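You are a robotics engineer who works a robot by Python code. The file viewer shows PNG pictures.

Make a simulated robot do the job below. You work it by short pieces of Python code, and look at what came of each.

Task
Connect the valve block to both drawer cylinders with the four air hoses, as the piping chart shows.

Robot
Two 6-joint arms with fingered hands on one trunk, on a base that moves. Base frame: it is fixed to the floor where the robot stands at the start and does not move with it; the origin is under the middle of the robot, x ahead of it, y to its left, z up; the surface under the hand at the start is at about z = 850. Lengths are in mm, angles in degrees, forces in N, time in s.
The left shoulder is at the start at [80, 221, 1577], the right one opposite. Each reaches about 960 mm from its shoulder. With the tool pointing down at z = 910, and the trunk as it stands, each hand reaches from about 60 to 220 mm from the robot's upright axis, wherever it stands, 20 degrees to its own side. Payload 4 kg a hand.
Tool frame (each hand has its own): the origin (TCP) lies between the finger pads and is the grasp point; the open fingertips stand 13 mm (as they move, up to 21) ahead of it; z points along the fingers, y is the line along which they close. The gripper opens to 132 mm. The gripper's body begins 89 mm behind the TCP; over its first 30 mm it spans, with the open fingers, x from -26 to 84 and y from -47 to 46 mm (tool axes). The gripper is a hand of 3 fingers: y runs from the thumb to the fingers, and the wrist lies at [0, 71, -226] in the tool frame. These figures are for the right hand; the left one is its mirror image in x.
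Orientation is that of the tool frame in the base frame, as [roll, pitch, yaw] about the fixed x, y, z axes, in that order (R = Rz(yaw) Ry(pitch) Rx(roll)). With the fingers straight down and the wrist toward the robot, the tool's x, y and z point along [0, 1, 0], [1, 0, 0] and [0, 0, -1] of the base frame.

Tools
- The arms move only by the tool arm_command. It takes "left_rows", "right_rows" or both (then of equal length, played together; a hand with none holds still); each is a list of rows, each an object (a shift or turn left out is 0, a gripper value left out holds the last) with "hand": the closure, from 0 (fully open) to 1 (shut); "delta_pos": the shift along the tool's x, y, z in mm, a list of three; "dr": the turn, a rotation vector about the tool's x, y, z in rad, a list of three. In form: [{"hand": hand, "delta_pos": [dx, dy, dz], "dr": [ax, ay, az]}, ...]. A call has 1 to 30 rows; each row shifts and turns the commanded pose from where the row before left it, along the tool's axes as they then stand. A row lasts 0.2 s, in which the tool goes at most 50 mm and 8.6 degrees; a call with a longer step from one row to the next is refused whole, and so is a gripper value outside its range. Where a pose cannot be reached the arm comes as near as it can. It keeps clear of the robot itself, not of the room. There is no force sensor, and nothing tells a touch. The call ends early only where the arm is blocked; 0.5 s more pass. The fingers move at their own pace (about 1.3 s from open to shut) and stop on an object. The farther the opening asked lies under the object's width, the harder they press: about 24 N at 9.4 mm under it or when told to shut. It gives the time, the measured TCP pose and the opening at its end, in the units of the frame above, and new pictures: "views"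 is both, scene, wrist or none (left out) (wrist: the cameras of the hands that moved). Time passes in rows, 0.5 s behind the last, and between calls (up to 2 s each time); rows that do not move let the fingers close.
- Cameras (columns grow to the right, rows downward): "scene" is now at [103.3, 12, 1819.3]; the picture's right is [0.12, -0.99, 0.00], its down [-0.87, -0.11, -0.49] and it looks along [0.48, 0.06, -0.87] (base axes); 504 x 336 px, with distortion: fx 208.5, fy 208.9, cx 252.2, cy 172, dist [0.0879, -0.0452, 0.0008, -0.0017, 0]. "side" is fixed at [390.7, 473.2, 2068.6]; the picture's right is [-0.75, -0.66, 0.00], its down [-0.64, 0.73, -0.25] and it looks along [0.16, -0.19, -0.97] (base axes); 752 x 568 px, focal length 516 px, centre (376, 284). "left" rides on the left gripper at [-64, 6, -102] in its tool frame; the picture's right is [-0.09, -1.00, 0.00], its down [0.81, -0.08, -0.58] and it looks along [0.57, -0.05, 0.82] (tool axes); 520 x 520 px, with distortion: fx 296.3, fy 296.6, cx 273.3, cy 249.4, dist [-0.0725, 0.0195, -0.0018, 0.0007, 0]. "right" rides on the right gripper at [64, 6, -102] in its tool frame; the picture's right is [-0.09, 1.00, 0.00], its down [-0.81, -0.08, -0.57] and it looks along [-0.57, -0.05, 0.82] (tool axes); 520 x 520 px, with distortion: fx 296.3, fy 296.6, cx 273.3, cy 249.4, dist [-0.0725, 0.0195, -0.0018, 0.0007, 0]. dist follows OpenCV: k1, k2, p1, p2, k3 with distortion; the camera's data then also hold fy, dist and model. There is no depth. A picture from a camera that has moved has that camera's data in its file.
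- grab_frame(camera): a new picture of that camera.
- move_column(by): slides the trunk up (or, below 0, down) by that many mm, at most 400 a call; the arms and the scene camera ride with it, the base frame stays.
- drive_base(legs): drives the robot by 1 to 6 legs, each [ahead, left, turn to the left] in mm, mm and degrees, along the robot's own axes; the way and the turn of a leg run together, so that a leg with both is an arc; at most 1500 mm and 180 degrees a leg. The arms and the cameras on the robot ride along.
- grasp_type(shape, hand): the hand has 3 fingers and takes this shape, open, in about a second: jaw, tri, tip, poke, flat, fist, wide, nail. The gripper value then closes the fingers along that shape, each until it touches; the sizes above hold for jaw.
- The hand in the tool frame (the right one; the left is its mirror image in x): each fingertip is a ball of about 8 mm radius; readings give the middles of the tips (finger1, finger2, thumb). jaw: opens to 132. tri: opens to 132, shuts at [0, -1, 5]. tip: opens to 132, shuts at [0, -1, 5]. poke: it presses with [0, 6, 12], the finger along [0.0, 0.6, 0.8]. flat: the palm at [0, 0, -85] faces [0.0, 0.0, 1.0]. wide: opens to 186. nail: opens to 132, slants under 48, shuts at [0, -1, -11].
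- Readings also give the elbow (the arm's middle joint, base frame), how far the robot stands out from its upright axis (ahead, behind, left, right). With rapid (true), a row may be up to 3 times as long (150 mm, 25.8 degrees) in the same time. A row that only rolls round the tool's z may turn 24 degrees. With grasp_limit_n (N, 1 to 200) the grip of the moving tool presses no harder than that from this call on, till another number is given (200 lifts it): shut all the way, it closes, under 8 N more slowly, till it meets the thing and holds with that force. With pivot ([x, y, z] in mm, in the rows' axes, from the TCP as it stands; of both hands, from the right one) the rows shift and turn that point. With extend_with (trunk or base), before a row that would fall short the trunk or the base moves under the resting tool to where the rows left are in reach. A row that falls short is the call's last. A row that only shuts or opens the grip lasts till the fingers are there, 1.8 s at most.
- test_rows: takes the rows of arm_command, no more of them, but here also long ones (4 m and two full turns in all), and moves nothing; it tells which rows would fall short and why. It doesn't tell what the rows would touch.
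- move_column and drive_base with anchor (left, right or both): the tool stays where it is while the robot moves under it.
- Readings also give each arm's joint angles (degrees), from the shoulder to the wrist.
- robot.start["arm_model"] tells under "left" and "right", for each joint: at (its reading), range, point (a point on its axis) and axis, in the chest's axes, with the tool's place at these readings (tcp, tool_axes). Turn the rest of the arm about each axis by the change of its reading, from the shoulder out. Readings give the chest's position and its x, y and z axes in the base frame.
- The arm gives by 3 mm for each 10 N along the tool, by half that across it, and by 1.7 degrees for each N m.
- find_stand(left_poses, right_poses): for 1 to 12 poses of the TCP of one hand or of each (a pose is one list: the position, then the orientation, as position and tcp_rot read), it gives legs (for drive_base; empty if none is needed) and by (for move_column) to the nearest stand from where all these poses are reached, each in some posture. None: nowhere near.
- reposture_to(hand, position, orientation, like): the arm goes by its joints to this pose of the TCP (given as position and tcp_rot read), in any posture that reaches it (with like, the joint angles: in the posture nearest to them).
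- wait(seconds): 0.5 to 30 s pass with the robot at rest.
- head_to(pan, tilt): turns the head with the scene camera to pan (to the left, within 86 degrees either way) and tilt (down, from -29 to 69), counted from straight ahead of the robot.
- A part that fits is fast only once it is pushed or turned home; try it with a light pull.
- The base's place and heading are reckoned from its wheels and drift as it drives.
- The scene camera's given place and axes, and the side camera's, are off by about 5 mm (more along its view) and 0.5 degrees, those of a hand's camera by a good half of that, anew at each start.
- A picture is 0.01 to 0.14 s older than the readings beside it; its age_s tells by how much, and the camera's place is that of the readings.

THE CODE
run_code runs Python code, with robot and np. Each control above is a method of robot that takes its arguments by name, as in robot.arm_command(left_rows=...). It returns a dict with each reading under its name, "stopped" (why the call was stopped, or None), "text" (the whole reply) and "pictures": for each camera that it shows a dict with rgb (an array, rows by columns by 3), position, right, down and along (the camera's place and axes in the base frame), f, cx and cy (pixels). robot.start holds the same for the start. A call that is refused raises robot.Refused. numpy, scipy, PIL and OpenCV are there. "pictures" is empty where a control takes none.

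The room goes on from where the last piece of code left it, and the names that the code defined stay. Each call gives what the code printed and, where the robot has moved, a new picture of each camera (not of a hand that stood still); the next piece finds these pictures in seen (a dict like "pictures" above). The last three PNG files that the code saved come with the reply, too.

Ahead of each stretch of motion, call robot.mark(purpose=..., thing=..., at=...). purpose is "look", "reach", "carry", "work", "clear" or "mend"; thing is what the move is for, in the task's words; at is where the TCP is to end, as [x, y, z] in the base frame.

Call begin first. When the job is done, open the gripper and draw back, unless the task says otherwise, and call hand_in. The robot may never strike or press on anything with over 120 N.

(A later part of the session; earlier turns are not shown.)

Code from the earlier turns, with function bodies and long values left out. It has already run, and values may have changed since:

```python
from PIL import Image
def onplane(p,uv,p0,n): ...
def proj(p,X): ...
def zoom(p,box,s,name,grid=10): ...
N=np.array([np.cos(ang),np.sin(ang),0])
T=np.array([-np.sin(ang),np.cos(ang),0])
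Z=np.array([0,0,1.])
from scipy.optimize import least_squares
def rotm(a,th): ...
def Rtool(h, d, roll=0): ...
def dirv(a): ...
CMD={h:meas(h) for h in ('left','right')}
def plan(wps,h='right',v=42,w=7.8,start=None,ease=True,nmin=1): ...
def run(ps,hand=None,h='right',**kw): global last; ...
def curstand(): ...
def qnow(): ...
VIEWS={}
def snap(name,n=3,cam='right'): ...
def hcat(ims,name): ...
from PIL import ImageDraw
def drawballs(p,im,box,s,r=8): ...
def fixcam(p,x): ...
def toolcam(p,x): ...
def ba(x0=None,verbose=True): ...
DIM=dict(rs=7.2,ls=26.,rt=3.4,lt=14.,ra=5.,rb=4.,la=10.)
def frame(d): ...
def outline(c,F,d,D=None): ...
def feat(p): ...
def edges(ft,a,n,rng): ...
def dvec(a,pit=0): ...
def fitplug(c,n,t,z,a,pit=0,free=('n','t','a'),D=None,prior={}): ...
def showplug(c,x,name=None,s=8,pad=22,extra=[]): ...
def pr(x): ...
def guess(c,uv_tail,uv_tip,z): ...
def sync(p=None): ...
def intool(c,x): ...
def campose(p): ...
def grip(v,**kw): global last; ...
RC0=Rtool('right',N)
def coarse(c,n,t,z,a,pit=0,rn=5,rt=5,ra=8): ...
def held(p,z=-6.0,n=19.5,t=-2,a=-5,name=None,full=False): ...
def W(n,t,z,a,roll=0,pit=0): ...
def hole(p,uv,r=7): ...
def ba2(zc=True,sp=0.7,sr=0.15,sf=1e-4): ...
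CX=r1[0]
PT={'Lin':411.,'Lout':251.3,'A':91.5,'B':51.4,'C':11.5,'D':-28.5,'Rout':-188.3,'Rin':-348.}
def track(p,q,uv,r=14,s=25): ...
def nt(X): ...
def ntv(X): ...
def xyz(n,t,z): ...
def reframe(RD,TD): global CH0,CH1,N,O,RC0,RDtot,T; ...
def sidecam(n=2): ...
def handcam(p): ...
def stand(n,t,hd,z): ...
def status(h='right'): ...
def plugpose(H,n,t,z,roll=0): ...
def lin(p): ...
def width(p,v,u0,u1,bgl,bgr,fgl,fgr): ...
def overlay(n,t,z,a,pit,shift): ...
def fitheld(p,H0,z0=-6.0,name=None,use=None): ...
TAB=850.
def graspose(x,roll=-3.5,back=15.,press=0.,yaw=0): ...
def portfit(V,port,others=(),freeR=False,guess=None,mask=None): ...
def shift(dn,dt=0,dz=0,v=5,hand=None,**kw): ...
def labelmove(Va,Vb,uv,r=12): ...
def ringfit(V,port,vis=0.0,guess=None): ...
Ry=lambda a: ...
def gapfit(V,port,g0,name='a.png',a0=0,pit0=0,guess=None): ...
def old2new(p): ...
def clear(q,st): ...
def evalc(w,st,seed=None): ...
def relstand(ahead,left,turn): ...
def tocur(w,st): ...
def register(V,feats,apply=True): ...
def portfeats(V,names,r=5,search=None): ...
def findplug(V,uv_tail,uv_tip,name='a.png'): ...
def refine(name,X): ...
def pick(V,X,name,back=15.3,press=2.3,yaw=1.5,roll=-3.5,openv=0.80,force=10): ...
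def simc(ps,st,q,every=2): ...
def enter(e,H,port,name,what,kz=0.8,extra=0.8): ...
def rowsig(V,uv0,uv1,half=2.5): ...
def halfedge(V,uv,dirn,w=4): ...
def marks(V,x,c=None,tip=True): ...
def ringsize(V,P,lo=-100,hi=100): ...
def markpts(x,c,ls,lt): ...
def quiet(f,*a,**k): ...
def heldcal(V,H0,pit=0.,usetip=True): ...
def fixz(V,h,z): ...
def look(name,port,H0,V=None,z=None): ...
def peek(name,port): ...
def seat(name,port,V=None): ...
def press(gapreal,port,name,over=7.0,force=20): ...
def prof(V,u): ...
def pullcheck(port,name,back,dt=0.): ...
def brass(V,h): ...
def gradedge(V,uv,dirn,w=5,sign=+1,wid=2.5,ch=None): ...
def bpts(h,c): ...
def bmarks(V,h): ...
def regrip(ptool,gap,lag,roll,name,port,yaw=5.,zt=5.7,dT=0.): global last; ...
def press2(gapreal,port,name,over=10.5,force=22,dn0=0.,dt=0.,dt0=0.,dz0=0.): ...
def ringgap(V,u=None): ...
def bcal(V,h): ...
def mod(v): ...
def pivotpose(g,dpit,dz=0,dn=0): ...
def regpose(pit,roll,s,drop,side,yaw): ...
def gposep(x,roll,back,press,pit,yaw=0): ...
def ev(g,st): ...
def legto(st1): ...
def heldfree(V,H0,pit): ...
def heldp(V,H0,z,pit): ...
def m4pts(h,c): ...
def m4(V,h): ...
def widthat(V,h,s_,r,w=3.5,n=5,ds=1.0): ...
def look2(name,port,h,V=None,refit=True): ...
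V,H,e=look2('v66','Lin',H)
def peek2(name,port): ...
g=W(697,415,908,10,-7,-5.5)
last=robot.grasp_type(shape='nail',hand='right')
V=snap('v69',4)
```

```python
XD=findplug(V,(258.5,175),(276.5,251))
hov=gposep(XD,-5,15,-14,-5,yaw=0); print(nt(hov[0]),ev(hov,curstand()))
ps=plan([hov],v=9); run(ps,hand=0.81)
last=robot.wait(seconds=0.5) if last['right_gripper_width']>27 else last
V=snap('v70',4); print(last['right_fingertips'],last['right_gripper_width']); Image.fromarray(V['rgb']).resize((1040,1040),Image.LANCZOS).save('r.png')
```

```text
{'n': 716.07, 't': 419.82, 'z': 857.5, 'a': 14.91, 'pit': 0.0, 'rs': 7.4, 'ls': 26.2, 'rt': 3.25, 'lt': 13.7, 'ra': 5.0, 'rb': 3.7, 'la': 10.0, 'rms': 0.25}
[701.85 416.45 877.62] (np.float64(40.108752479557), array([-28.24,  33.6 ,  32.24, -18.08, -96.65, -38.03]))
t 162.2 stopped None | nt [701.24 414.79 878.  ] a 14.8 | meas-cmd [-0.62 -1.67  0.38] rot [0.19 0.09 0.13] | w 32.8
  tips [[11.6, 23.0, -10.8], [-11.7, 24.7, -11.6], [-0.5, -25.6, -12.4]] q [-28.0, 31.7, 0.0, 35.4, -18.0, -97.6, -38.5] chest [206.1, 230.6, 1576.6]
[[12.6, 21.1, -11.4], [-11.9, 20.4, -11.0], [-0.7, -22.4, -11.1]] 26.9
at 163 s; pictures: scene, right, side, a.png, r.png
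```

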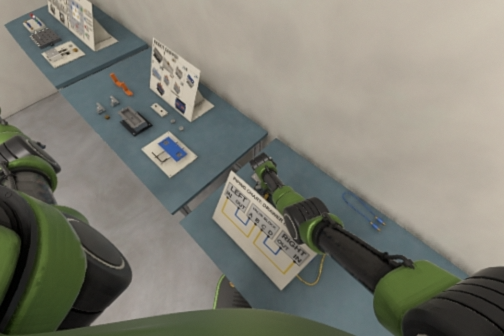

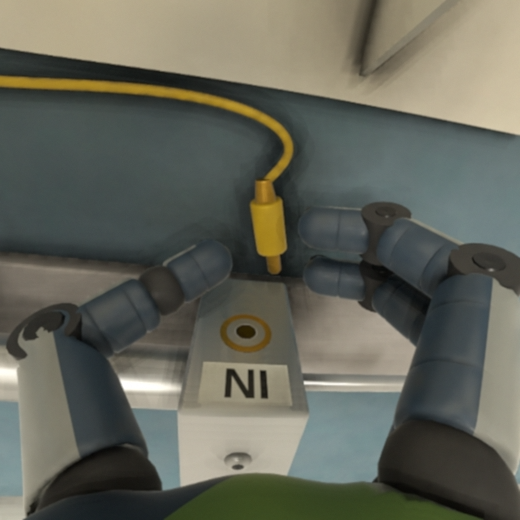

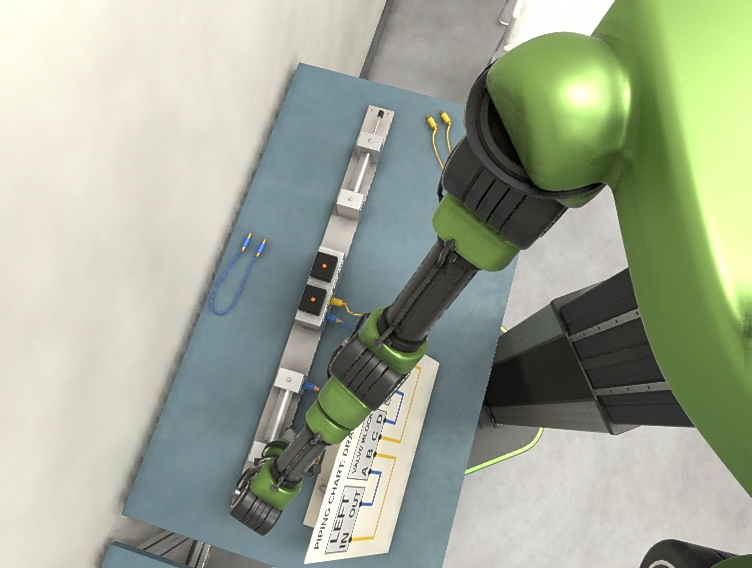

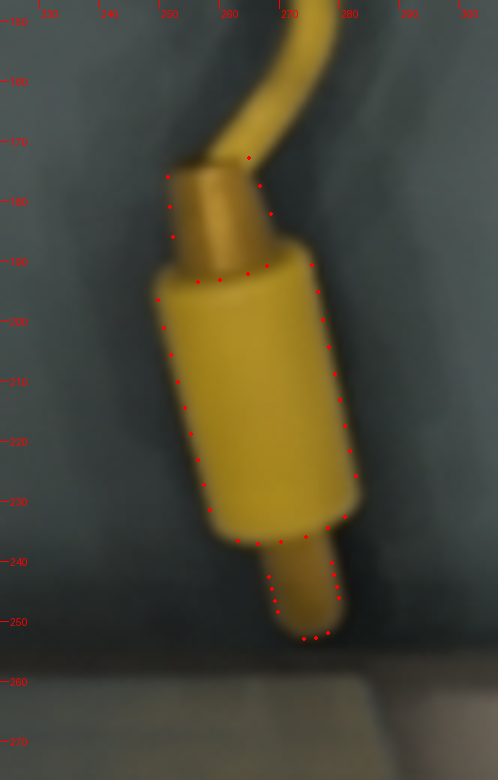

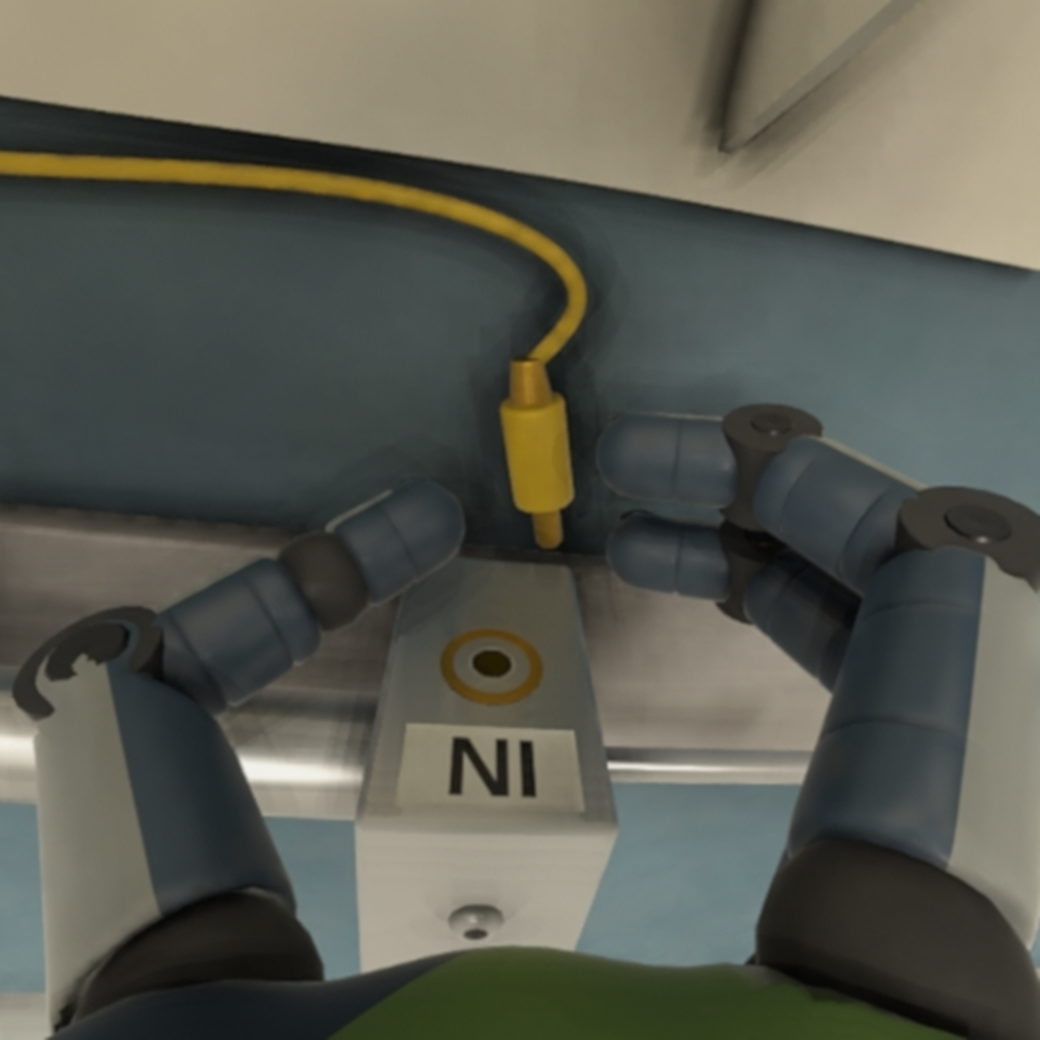

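```python
c=fixcam(V,CX); XY=fitplug(c,*coarse(c,XD['n'],XD['t'],857.5,XD['a'],rn=3,rt=3,ra=4)); pr(XY); print('z by size %.1f'%fitplug(c,XY['n'],XY['t'],857.5,XY['a'],free=('n','t','a','z'))['z'])
def npose(x,roll,back,press,pit,yaw=0):
    R=Rtool('right',dirv(x['a']+yaw),roll); R=rotm(dirv(x['a']+yaw+90),-np.radians(pit))@R
    balls=np.array([[12.3,17,-11.2],[-11.9,17,-11.2],[0,-18,-11.2]]); pc=np.array([0,-0.8,-11.2])
    p=xyz(x['n'],x['t'],0)-back*dirv(x['a'])-R@pc; p[2]=TAB+8.3-(balls@R.T)[:,2].min()-press
    return p,R
st=curstand()
for pit in (0,-2,-4):
  for roll in (0,-2,-4):
    g=npose(XY,roll,14.5,2,pit); out=[]
    for dz in (0,-8,-14,-20,-26):
        cl,q=ev(g,(st[0],st[1],st[2],st[3]+dz)); out.append(None if cl is None else (round(cl),round(q[2])))
    print(pit,roll,nt(g[0]).round(1),out)
```

```text
{'n': 717.7, 't': 421.33, 'z': 857.5, 'a': 15.01, 'pit': 0.0, 'rs': 7.4, 'ls': 26.2, 'rt': 3.25, 'lt': 13.7, 'ra': 5.0, 'rb': 3.7, 'la': 10.0, 'rms': 0.42}
z by size 856.3
0 0 [703.5 418.4 845.1] [None, None, None, None, (19, 12)]
0 -2 [703.4 418.7 845.7] [None, None, None, (19, 21), (15, 27)]
0 -4 [703.3 419.1 846.4] [None, (22, 16), (20, 25), (15, 30), (7, 33)]
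-2 0 [703.1 418.2 845.5] [None, None, None, None, None]
-2 -2 [703.  418.6 845.7] [None, None, None, None, (24, 22)]
-2 -4 [702.9 419.  846.4] [None, None, (28, 18), (23, 26), (14, 30)]
-4 0 [702.7 418.1 846. ] [None, None, None, None, None]
-4 -2 [702.6 418.5 845.8] [None, None, None, None, None]
-4 -4 [702.5 418.9 846.4] [None, None, None, (34, 18), (23, 26)]
at 163 s; pictures: none, as the robot has not moved
```

```python
P,sd_=ringsize(V,ringfit(V,'Lin'),-170,170); print(nt(P),sd_)
for uv in ((182,410.5),(245,412),(305,414)): print(nt(onplane(c,uv,P,N)))
zoom(V,(160,380,330,500),7,'a.png')
```

```text
[734.17 410.15 898.97] 0.03182213536997864
[734.17 391.04 933.75]
[734.17 410.05 933.53]
[734.17 429.12 933.82]
at 163 s; pictures: a.png
```

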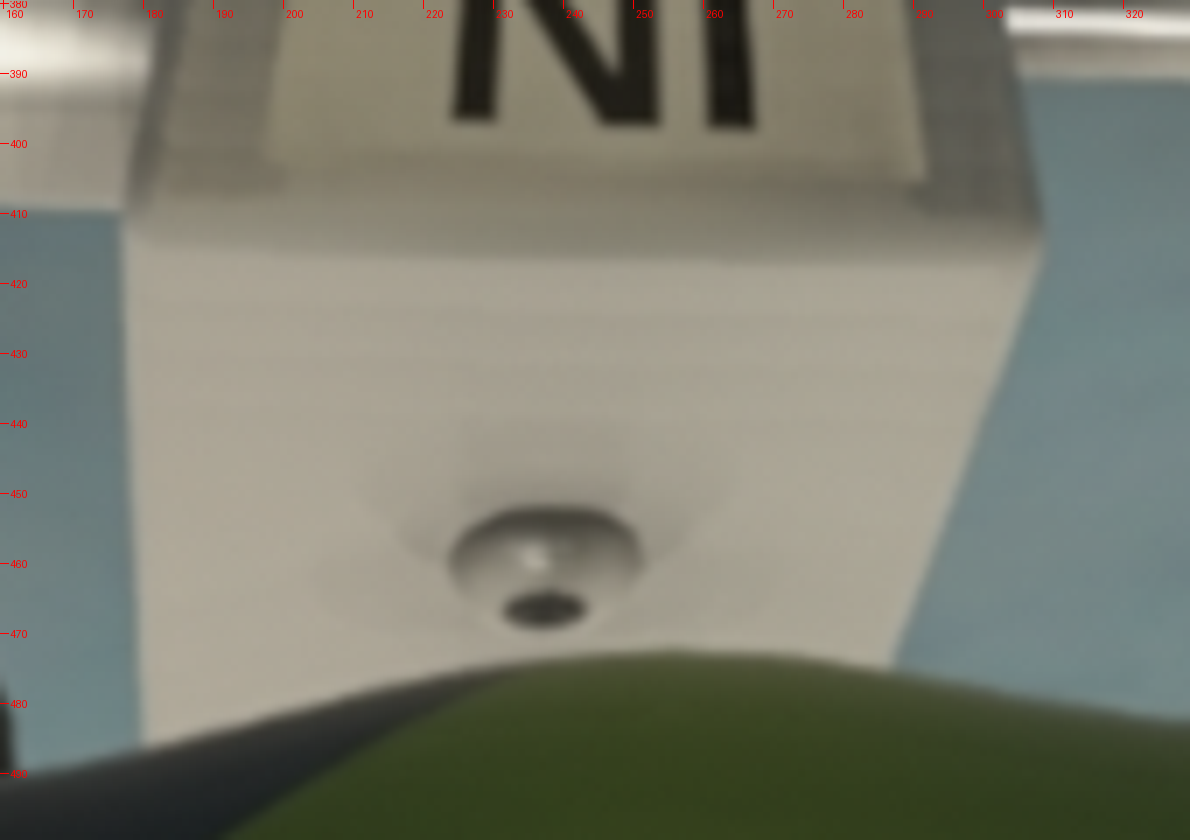

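```python
CMD['right']=campose(V)
gp=npose(XY,-2.5,14.6,0,-2.5,yaw=1.0); up=(gp[0]+(26+6)*Z,gp[1]); print(nt(up[0]),ev(up,curstand()))
run(plan([up],v=6,w=3,ease=False),hand=0.82)
last=robot.move_column(by=-26); CMD['right']=(CMD['right'][0]-26*Z,CMD['right'][1]); status()
V=snap('v71',4); c=handcam(V); print(nt(campose(V)[0]))
cw=fixcam(V,CX); X2=fitplug(cw,*coarse(cw,XY['n'],XY['t'],857.5,XY['a'],rn=3,rt=3,ra=4)); pr(X2); print('in tool',intool('v71',X2)); showplug(cw,X2,'a.png',6,50); print('z by size %.1f'%fitplug(cw,X2['n'],X2['t'],857.5,X2['a'],free=('n','t','a','z'))['z'])
```

```text
[702.77 418.66 879.91] (np.float64(30.982851066776647), array([-29.87,  34.78,  30.2 , -20.91, -96.79, -36.17]))
t 164.4 stopped None | nt [701.62 415.82 881.6 ] a 15.8 | meas-cmd [-1.15 -2.83  1.69] rot [-0.11 -0.01  0.22] | w 23.9
  tips [[11.9, 18.6, -10.7], [-12.2, 19.8, -10.8], [-0.2, -20.9, -11.5]] q [-29.7, 31.8, 0.0, 35.4, -20.8, -98.4, -36.8] chest [205.8, 230.5, 1576.5]
t 165.3 stopped None | nt [701.21 418.46 856.  ] a 15.8 | meas-cmd [-1.56 -0.2   2.09] rot [-0.11 -0.01  0.22] | w 23.9
  tips [[11.9, 18.6, -10.7], [-12.2, 19.8, -10.8], [-0.2, -20.9, -11.5]] q [-29.8, 31.8, 0.0, 35.5, -20.8, -98.5, -36.8] chest [205.8, 230.1, 1551.1]
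[701.53 417.11 854.03]
{'n': 715.84, 't': 420.04, 'z': 857.5, 'a': 14.82, 'pit': 0.0, 'rs': 7.4, 'ls': 26.2, 'rt': 3.25, 'lt': 13.7, 'ra': 5.0, 'rb': 3.7, 'la': 10.0, 'rms': 0.44}
in tool (array([-14.41,  -0.91,  -4.14]), array([-1.  , -0.02, -0.04]))
z by size 857.3
at 165 s; pictures: scene, right, left, side, a.png
```

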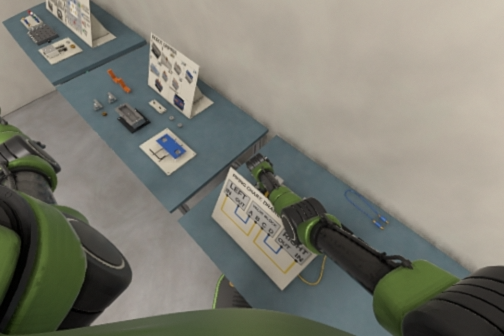

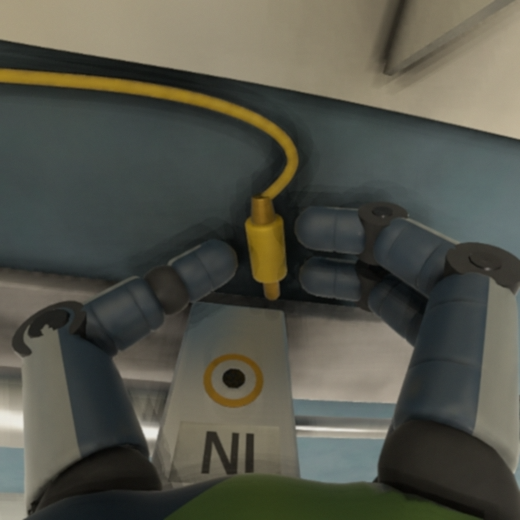

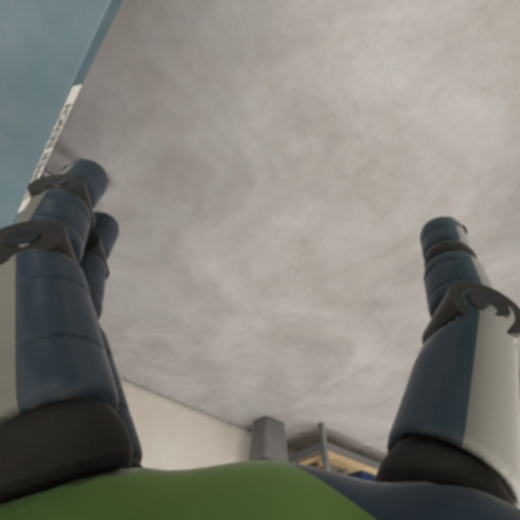

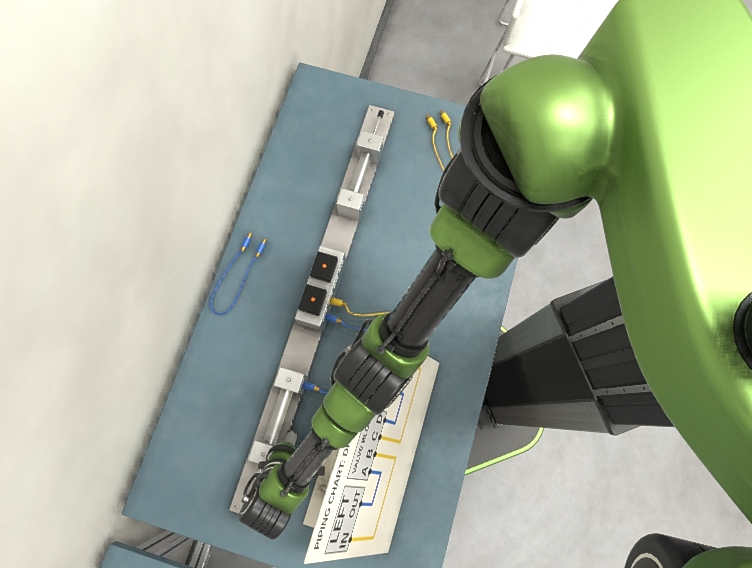

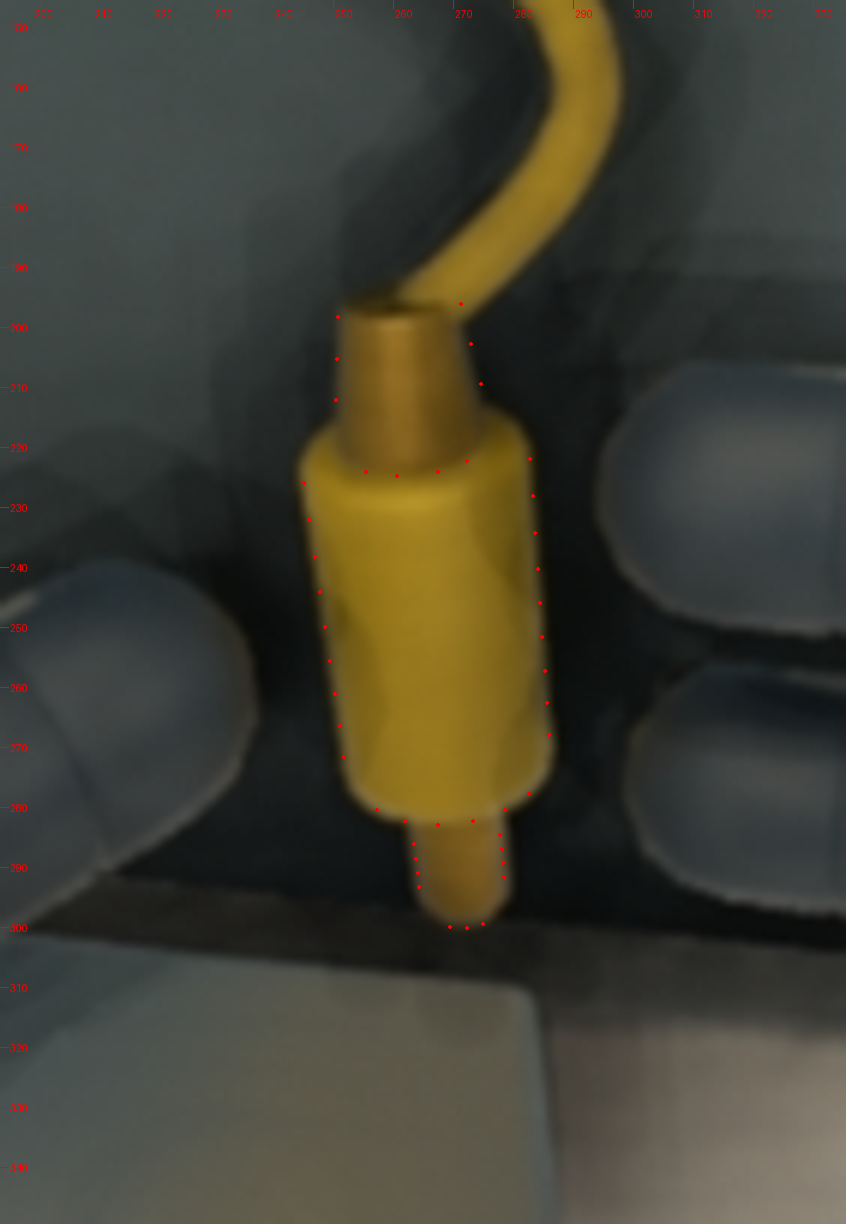

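```python
p,R=CMD['right']; b=-0.6*dirv(15)
run([(p-4*Z+b,R),(p-8*Z+b,R),(p-8*Z+b,R)],hand=0.82)
V0=snap('v72a',2); cw=fixcam(V0,CX); X3=fitplug(cw,*coarse(cw,X2['n'],X2['t'],857.5,X2['a'],rn=3,rt=3,ra=4)); print('in tool',intool('v72a',X3))
run([CMD['right']],hand=1.0,grasp_limit_n=5)
V=snap('v72',4); zoom(V,(200,170,350,340),7,'a.png'); print(nt(campose(V)[0]))
```

```text
t 166.5 stopped None | nt [701.56 416.18 849.8 ] a 15.7 | meas-cmd [-0.63 -2.32  3.89] rot [ 0.09 -0.21  0.31] | w 23.9
  tips [[11.9, 18.6, -10.7], [-12.2, 19.8, -10.8], [0.0, -19.8, -13.7]] q [-29.8, 33.6, 0.0, 30.7, -20.8, -95.9, -35.6] chest [206.1, 230.2, 1551.7]
in tool (array([-14.03,   0.63, -11.38]), array([-1.  , -0.02, -0.04]))
t 167.7 stopped None | nt [701.61 416.05 849.6 ] a 15.7 | meas-cmd [-0.58 -2.45  3.69] rot [ 0.09 -0.21  0.31] | w 12.4
  tips [[12.3, 13.3, -10.9], [-11.8, 13.1, -10.3], [0.4, -13.5, -13.4]] q [-29.8, 33.7, 0.0, 30.6, -20.8, -95.9, -35.5] chest [206.2, 230.3, 1551.6]
[700.97 416.65 846.41]
at 168 s; pictures: scene, right, side, a.png
```

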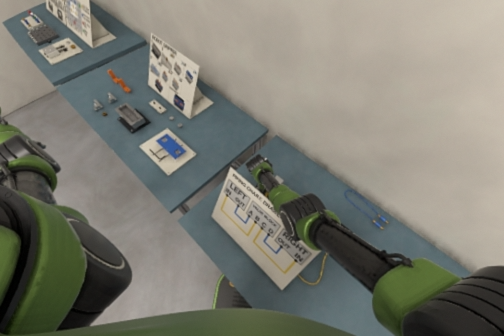

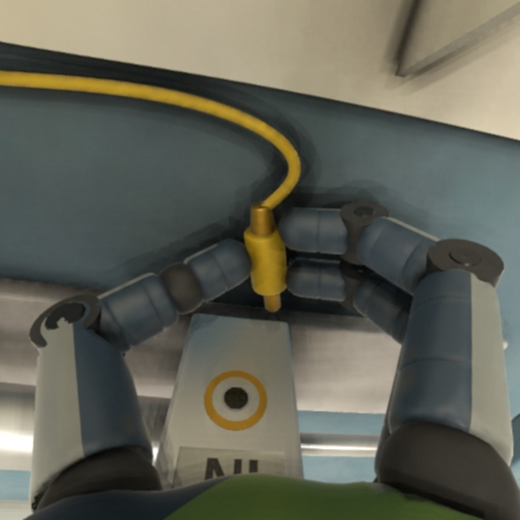

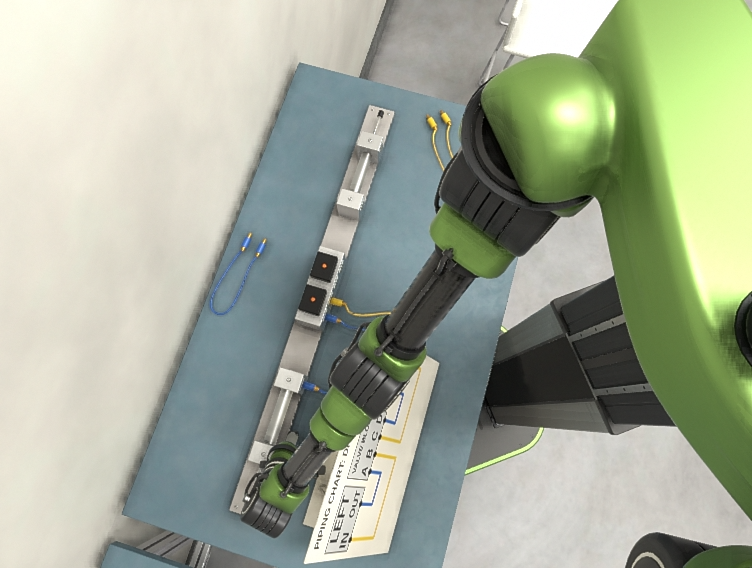

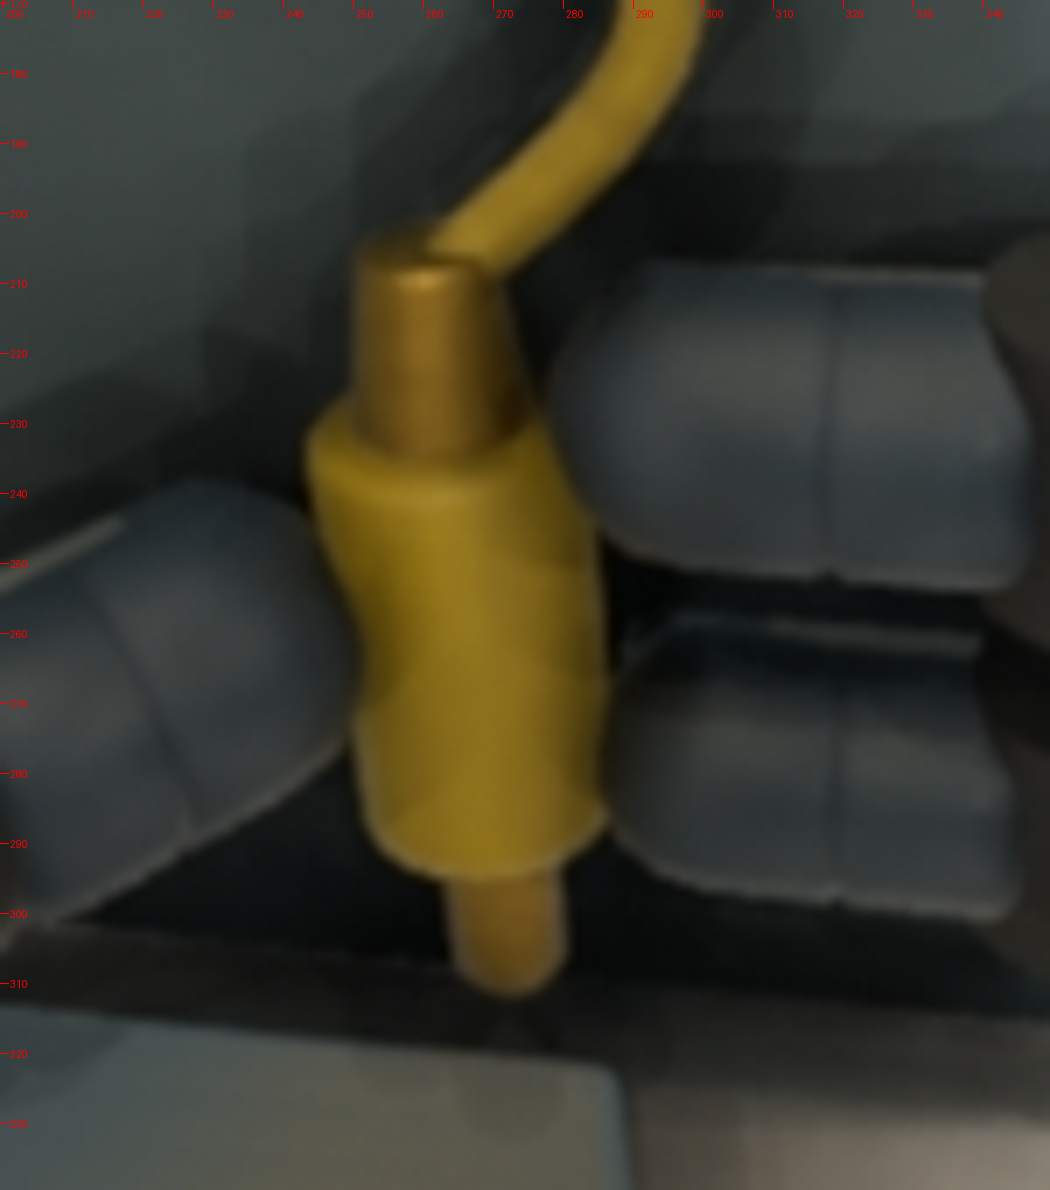

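```python
def fit3(V,h,free=('n','z')):
    """held plug from the four marks along its axis, plus side edges for t and a"""
    h=dict(h); c=handcam(V); cal=np.array([-0.45,-1.35,0,-0.15])
    for _ in range(2):
        m=m4(V,h)
        s=least_squares(lambda v:m4pts(dict(h,**dict(zip(free,v))),c)[:,1]+cal-m[:,1],[h[k] for k in free]); h.update(zip(free,s.x))
        ft=feat(c); w=np.zeros(45); w[18:26]=1; w[26:32]=.5; w[0:2]=.5; w[16:18]=.5; w[[32,37]]=.5
        for rng in (3,1.5):
            A,Nn=outline(c,xyz(h['n'],h['t'],h['z']),dvec(h['a'],h['pit']),DIM); E,g=edges(ft,A,Nn,rng); ww=np.clip(g/12,0,1)*w
            ww[0:2]*=Nn[0:2,0]<0; ww[16:18]*=Nn[16:18,0]<0
            r=least_squares(lambda v:((outline(c,xyz(h['n'],v[0],h['z']),dvec(v[1],h['pit']),DIM)[0]-E)*Nn).sum(1)*ww,[h['t'],h['a']],loss='soft_l1',f_scale=.4); h['t'],h['a']=r.x
    print({k:round(float(h[k]),2) for k in ('n','t','z','a','pit')},'marks',m[:,1].round(2),'res',s.fun.round(2)); return h
H=fit3(V,dict(DIM,n=15,t=-0.3,z=10,a=1,pit=2.5)); showplug(handcam(V),H,'a.png',6,40)
goal=plugpose(H,708,PT['Lin'],899.5,-8); print(nt(goal[0]),ev(goal,curstand()))
for roll in (-2,-5,-8): print(roll,[ev(plugpose(H,nn,411,899.5,roll),curstand()) for nn in (708,728)])
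```

```text
{'n': 17.27, 't': -1.0, 'z': 8.36, 'a': -0.53, 'pit': 2.5} marks [208.07 236.6  294.96 311.09] res [ 0.54 -0.79  0.03  0.24]
[690.37 412.89 892.09] (np.float64(5.981165948106792), array([ -28.24,   23.39,   57.06,  -11.96, -110.5 ,  -27.16]))
-2 [(np.float64(15.919387019269834), array([ -29.27,   28.61,   47.68,  -13.68, -112.13,  -25.9 ])), (np.float64(26.741726093601244), array([ -27.34,   30.72,   44.14,  -14.73, -110.28,  -27.47]))]
-5 [(np.float64(10.594381723610034), array([ -28.77,   25.88,   52.67,  -12.86, -111.49,  -26.56])), (np.float64(20.428053129619208), array([ -26.81,   27.81,   49.54,  -13.87, -109.87,  -28.26]))]
-8 [(np.float64(5.981165948106792), array([ -28.24,   23.39,   57.06,  -11.96, -110.5 ,  -27.16])), (np.float64(14.749309163921978), array([ -26.25,   25.24,   54.12,  -12.91, -109.02,  -28.93]))]
at 168 s; pictures: a.png
```

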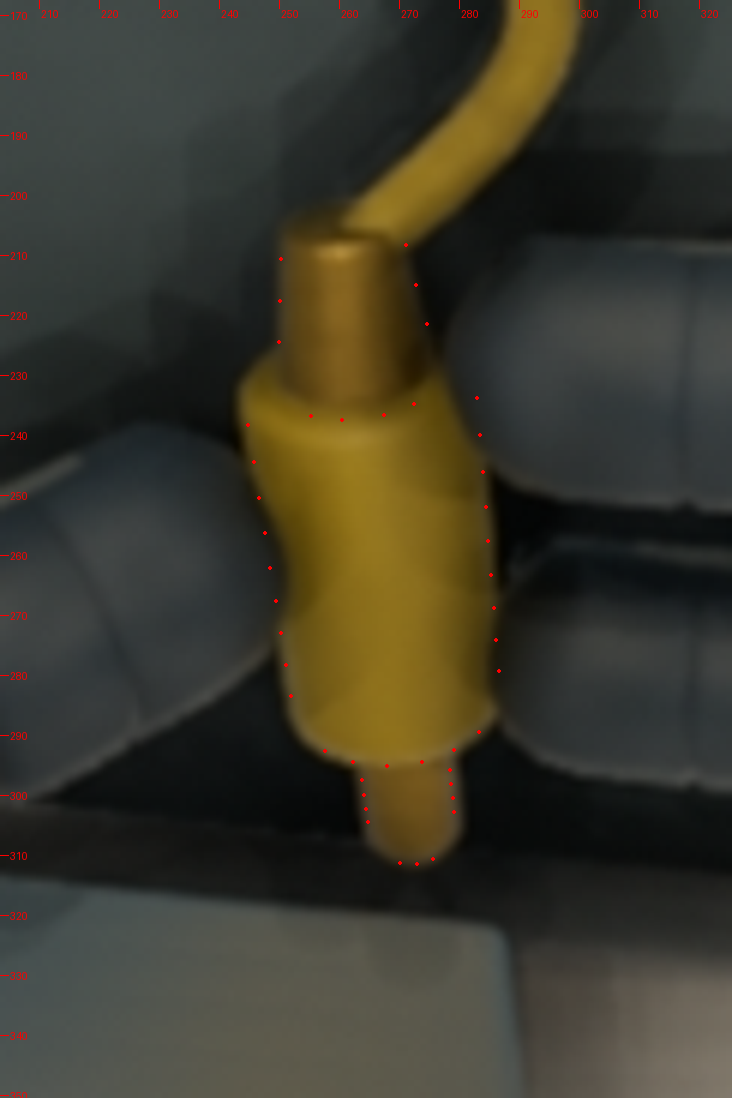

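```python
p,R=CMD['right']
robot.mark(purpose='carry',thing='yellow air hose from port B, second plug, to left cylinder port IN',at=[float(v) for v in goal[0]])
run([(p+5*Z,R),(p+10*Z,R)])
Va=snap('v73a',4); Ha=fit3(Va,H)
run([CMD['right']],hand=1.0,grasp_limit_n=13)
V=snap('v73',4); Hb=fit3(V,H)
hcat([zoom(VIEWS[k],(225,190,315,330),6,None) for k in ('v72','v73a','v73')],'a.png')
```

```text
t 169.5 stopped None | nt [702.02 418.07 857.3 ] a 15.7 | meas-cmd [-0.17 -0.43  1.39] rot [-0.01 -0.01  0.32] | w 11.2
  tips [[12.3, 13.3, -10.9], [-11.8, 13.1, -10.3], [-0.1, -15.0, -12.5]] q [-29.9, 32.0, 0.0, 35.4, -20.8, -98.7, -36.7] chest [206.2, 230.7, 1551.6]
{'n': 16.79, 't': -1.25, 'z': 8.02, 'a': -0.65, 'pit': 2.5} marks [207.1  234.03 293.83 309.92] res [-0.12  0.22 -0.24  0.14]
t 170.1 stopped None | nt [702.16 417.89 857.2 ] a 15.6 | meas-cmd [-0.03 -0.61  1.29] rot [-0.02 -0.02  0.42] | w 11.1
  tips [[12.3, 13.3, -10.9], [-12.4, 13.6, -11.3], [0.1, -13.2, -12.8]] q [-29.8, 32.0, 0.0, 35.4, -20.9, -98.7, -36.7] chest [206.2, 230.7, 1551.6]
{'n': 16.82, 't': -1.05, 'z': 8.61, 'a': -0.49, 'pit': 2.5} marks [207.85 235.03 294.87 310.86] res [-0.05  0.12 -0.25  0.19]
at 170 s; pictures: scene, right, side, a.png
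```

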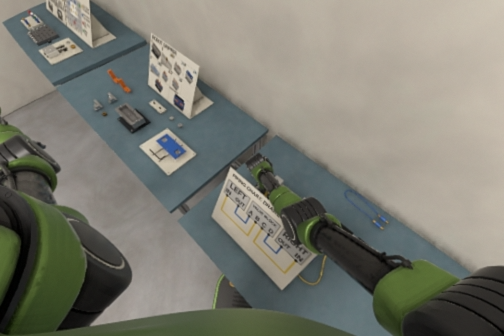

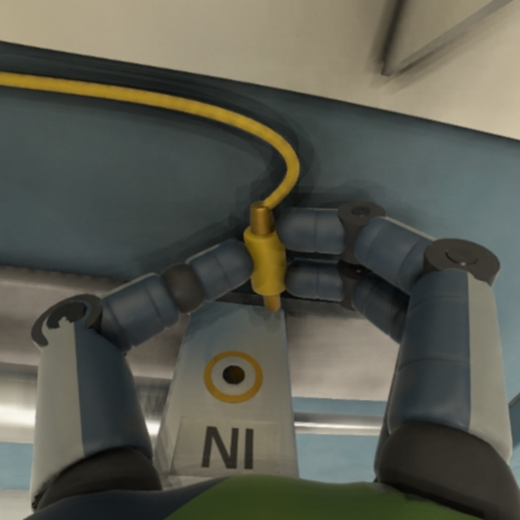

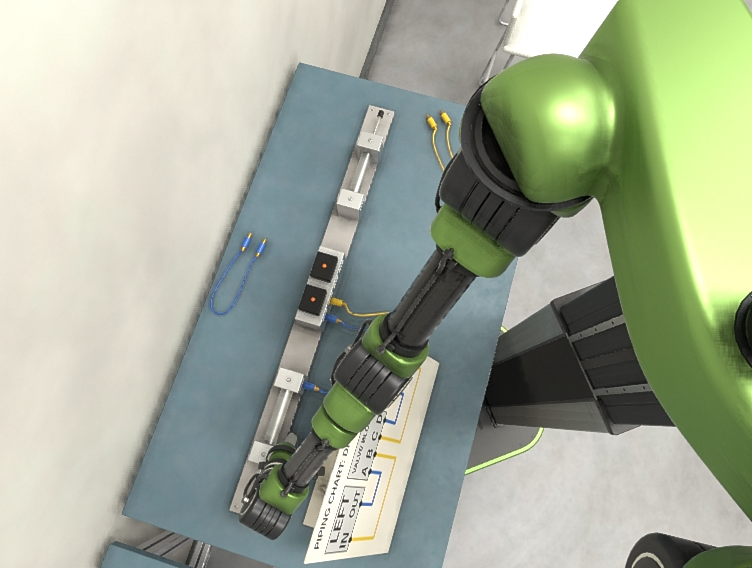

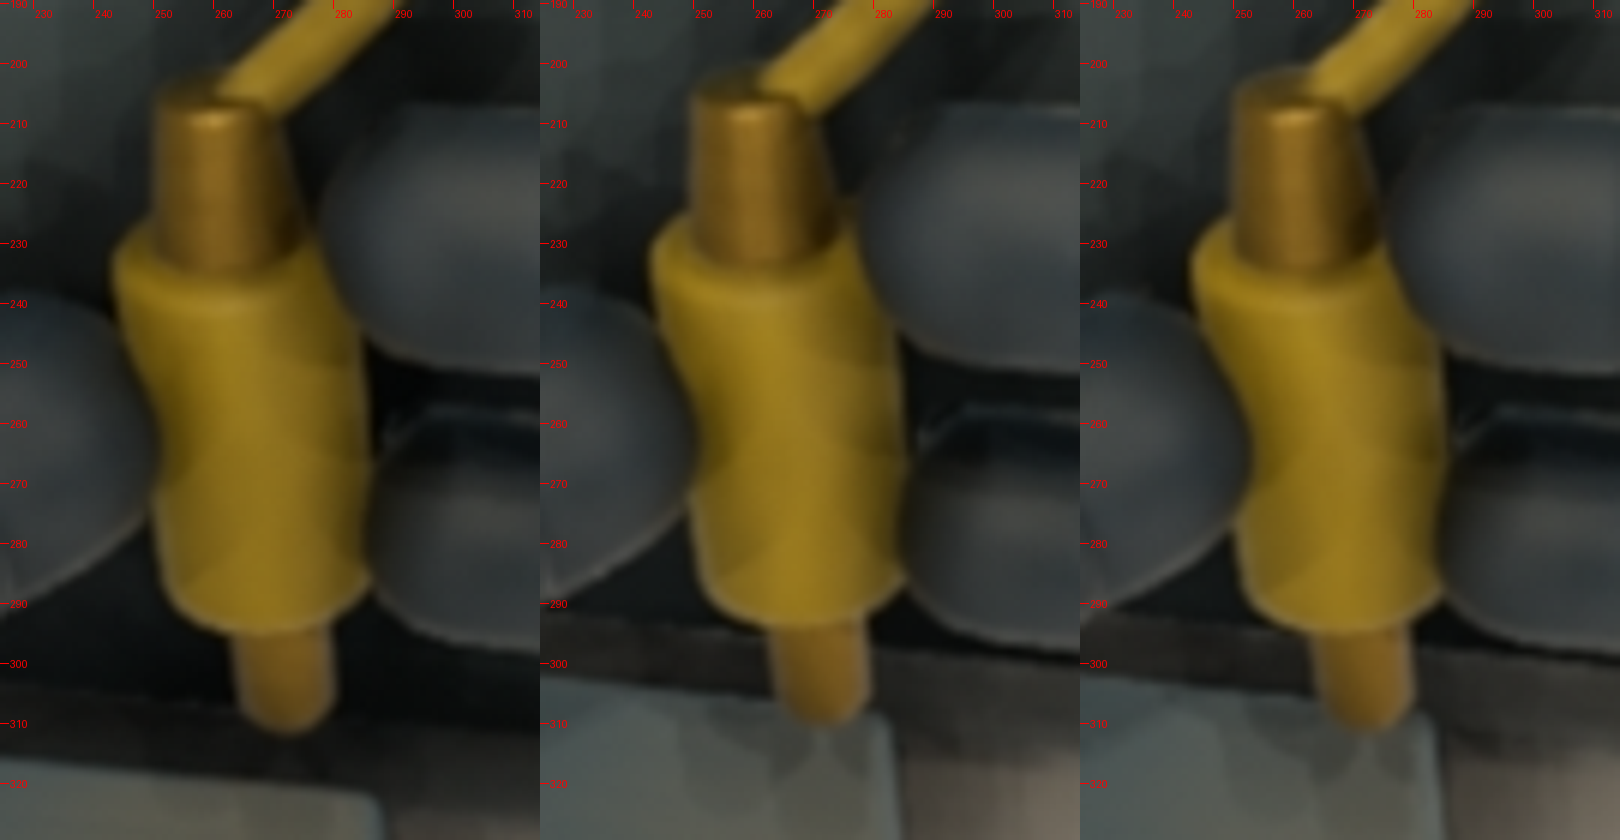

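```python
H=Hb
last=robot.move_column(by=30); CMD['right']=(CMD['right'][0]+30*Z,CMD['right'][1]); status()
goal=plugpose(H,712,PT['Lin'],899.3,-3); ps=plan([goal],v=10,w=5); simc(ps,curstand(),qnow(),every=1)
run(ps)
def look3(name,port,h,V=None,free=('n','z')):
    V=V or snap(name,5); h=fit3(V,h,free); cw=fixcam(V,CX); tp,tR=campose(V)
    F=tp+tR@(RC0.T@(h['n']*N+h['t']*T+h['z']*Z)); d=tR@RC0.T@dvec(h['a'],h['pit']); tip=F+d*13.68
    P,sd_=ringsize(V,ringfit(V,port),-110,110)
    print('port',nt(P),'in tool',tR.T@(P-tp),'ring px',proj(cw,P),'sd %.3f'%sd_,'dir deg',np.degrees(ntv(d)[1:]),'tip-hole',ntv(tip-P))
    im=zoom(V,(238,265,308,345),12,None); d_=ImageDraw.Draw(im); A,_=outline(handcam(V),xyz(h['n'],h['t'],h['z']),dvec(h['a'],h['pit']),DIM)
    for q in (A-[238,265]+.5)*12: d_.ellipse([q[0]-1.5,q[1]-1.5,q[0]+1.5,q[1]+1.5],fill='red')
    im.save('a.png'); return V,h,ntv(tip-P)
V,H2,e=look3('v74','Lin',H)
```

```text
t 171.1 stopped None | nt [701.04 417.65 887.9 ] a 15.7 | meas-cmd [-1.15 -0.85  1.99] rot [ 0.09 -0.01  0.32] | w 10.7
  tips [[12.3, 13.3, -10.9], [-12.4, 13.6, -11.3], [0.1, -13.2, -12.8]] q [-29.9, 31.6, 0.0, 36.3, -20.9, -99.2, -36.8] chest [205.3, 229.5, 1580.7]
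0 [701. 418. 887.] [-30.  34.  32. -20. -98. -35.] err 0.0 clear 33
1 [699. 416. 888.] [ -29.   33.   34.  -18. -100.  -32.] err 0.0 clear 35
2 [698. 415. 889.] [ -29.   33.   35.  -16. -102.  -29.] err 0.0 clear 33
3 [696. 413. 891.] [ -29.   32.   37.  -14. -103.  -26.] err 0.0 clear 30
4 [695. 412. 891.] [ -29.   32.   37.  -13. -104.  -25.] err 0.1 clear 28
min clear 28
t 172.6 stopped None | nt [694.33 411.21 893.  ] a 0.5 | meas-cmd [-0.48 -1.11  1.51] rot [ 0.11 -0.08  0.13] | w 10.7
  tips [[12.3, 11.5, -11.0], [-12.4, 13.6, -11.3], [0.1, -13.2, -12.8]] q [-28.6, 29.5, 0.0, 41.1, -13.2, -105.3, -24.8] chest [206.3, 230.5, 1579.4]
{'n': 17.07, 't': -1.22, 'z': 8.4, 'a': -0.67, 'pit': 2.5} marks [208.15 235.49 294.7  311.14] res [ 0.03 -0.05  0.04 -0.02]
port [733.54 409.49 898.98] in tool [-38.6   -2.12  -8.2 ] ring px [271.99 317.8 ] sd 0.026 dir deg [-0.27  0.17] tip-hole [-7.82  0.62  1.14]
at 173 s; pictures: scene, right, left, side, a.png
```

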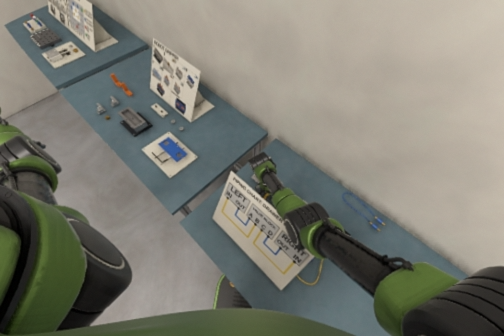

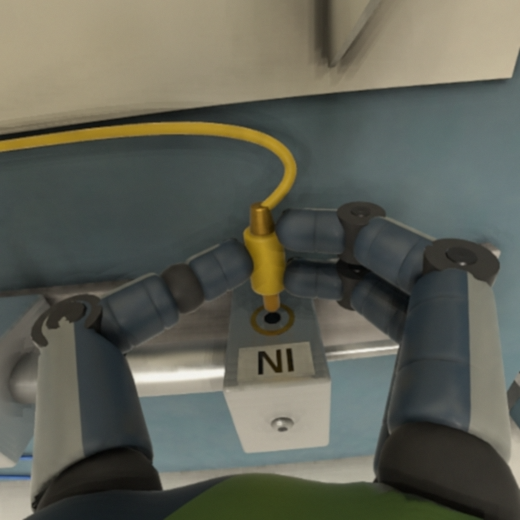

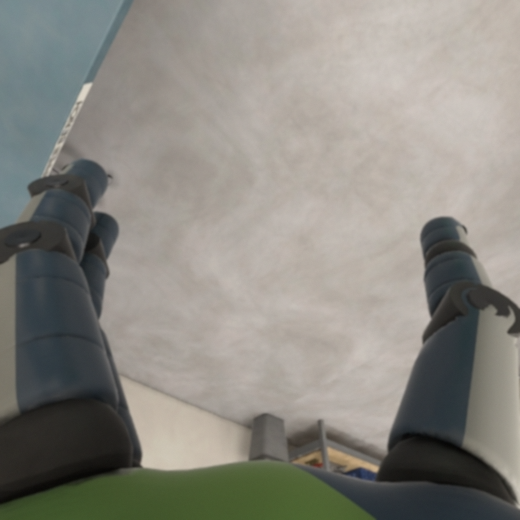

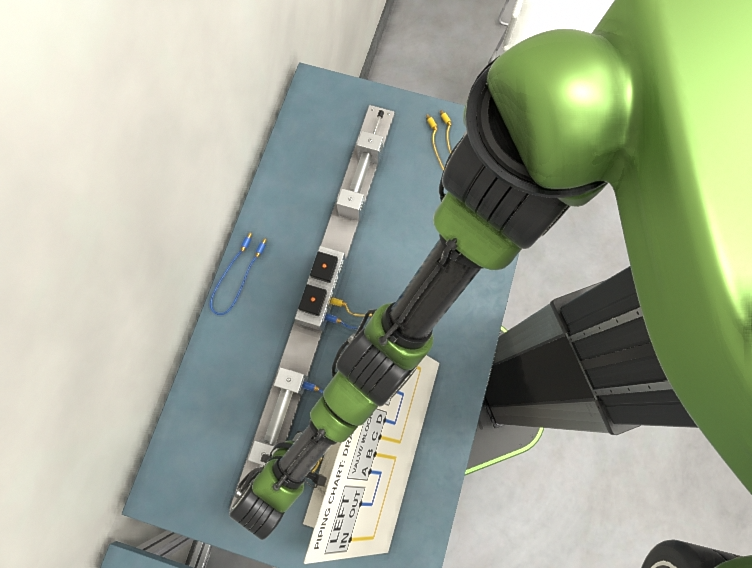

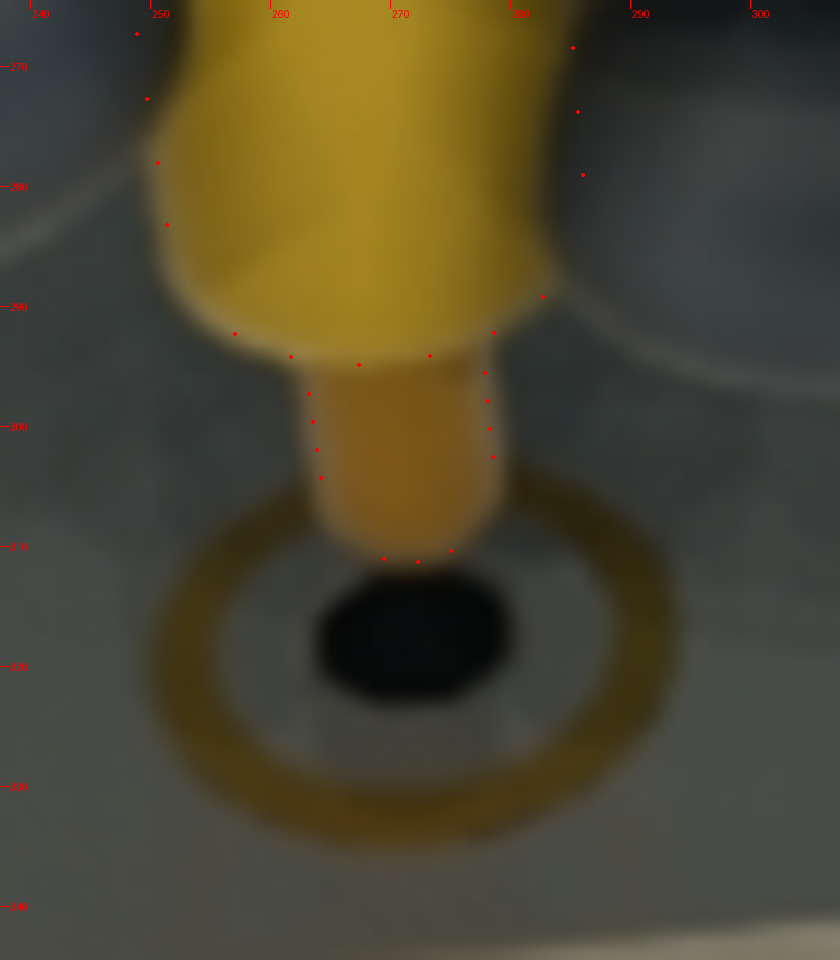

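```python
H=H2
robot.mark(purpose='work',thing='push the yellow plug into left cylinder port IN',at=[float(v) for v in CMD['right'][0]+21*N])
shift(-e[0]-2.3,-e[1],-e[2]+0.1)
V,H2,e=look3('v75','Lin',dict(H),free=('n',))
```

```text
t 173.3 stopped None | nt [699.23 410.1  890.8 ] a 0.4 | meas-cmd [-1.1  -1.6   0.35] rot [ 0.3  -0.08  0.23] | w 10.7
  tips [[12.3, 11.5, -11.0], [-12.4, 13.6, -11.3], [0.1, -13.2, -12.8]] q [-28.1, 30.1, 0.0, 39.8, -13.4, -104.7, -25.1] chest [206.5, 230.6, 1579.4]
{'n': 17.04, 't': -1.21, 'z': 8.4, 'a': -0.67, 'pit': 2.5} marks [208.17 235.27 294.73 310.98] res [-0.08  0.08 -0.06  0.08]
port [733.14 410.78 898.3 ] in tool [-34.04  -0.88  -9.07] ring px [273.7  312.36] sd 0.031 dir deg [-0.28 -0.01] tip-hole [-3.33 -0.52  0.05]
at 173 s; pictures: scene, right, side, a.png
```

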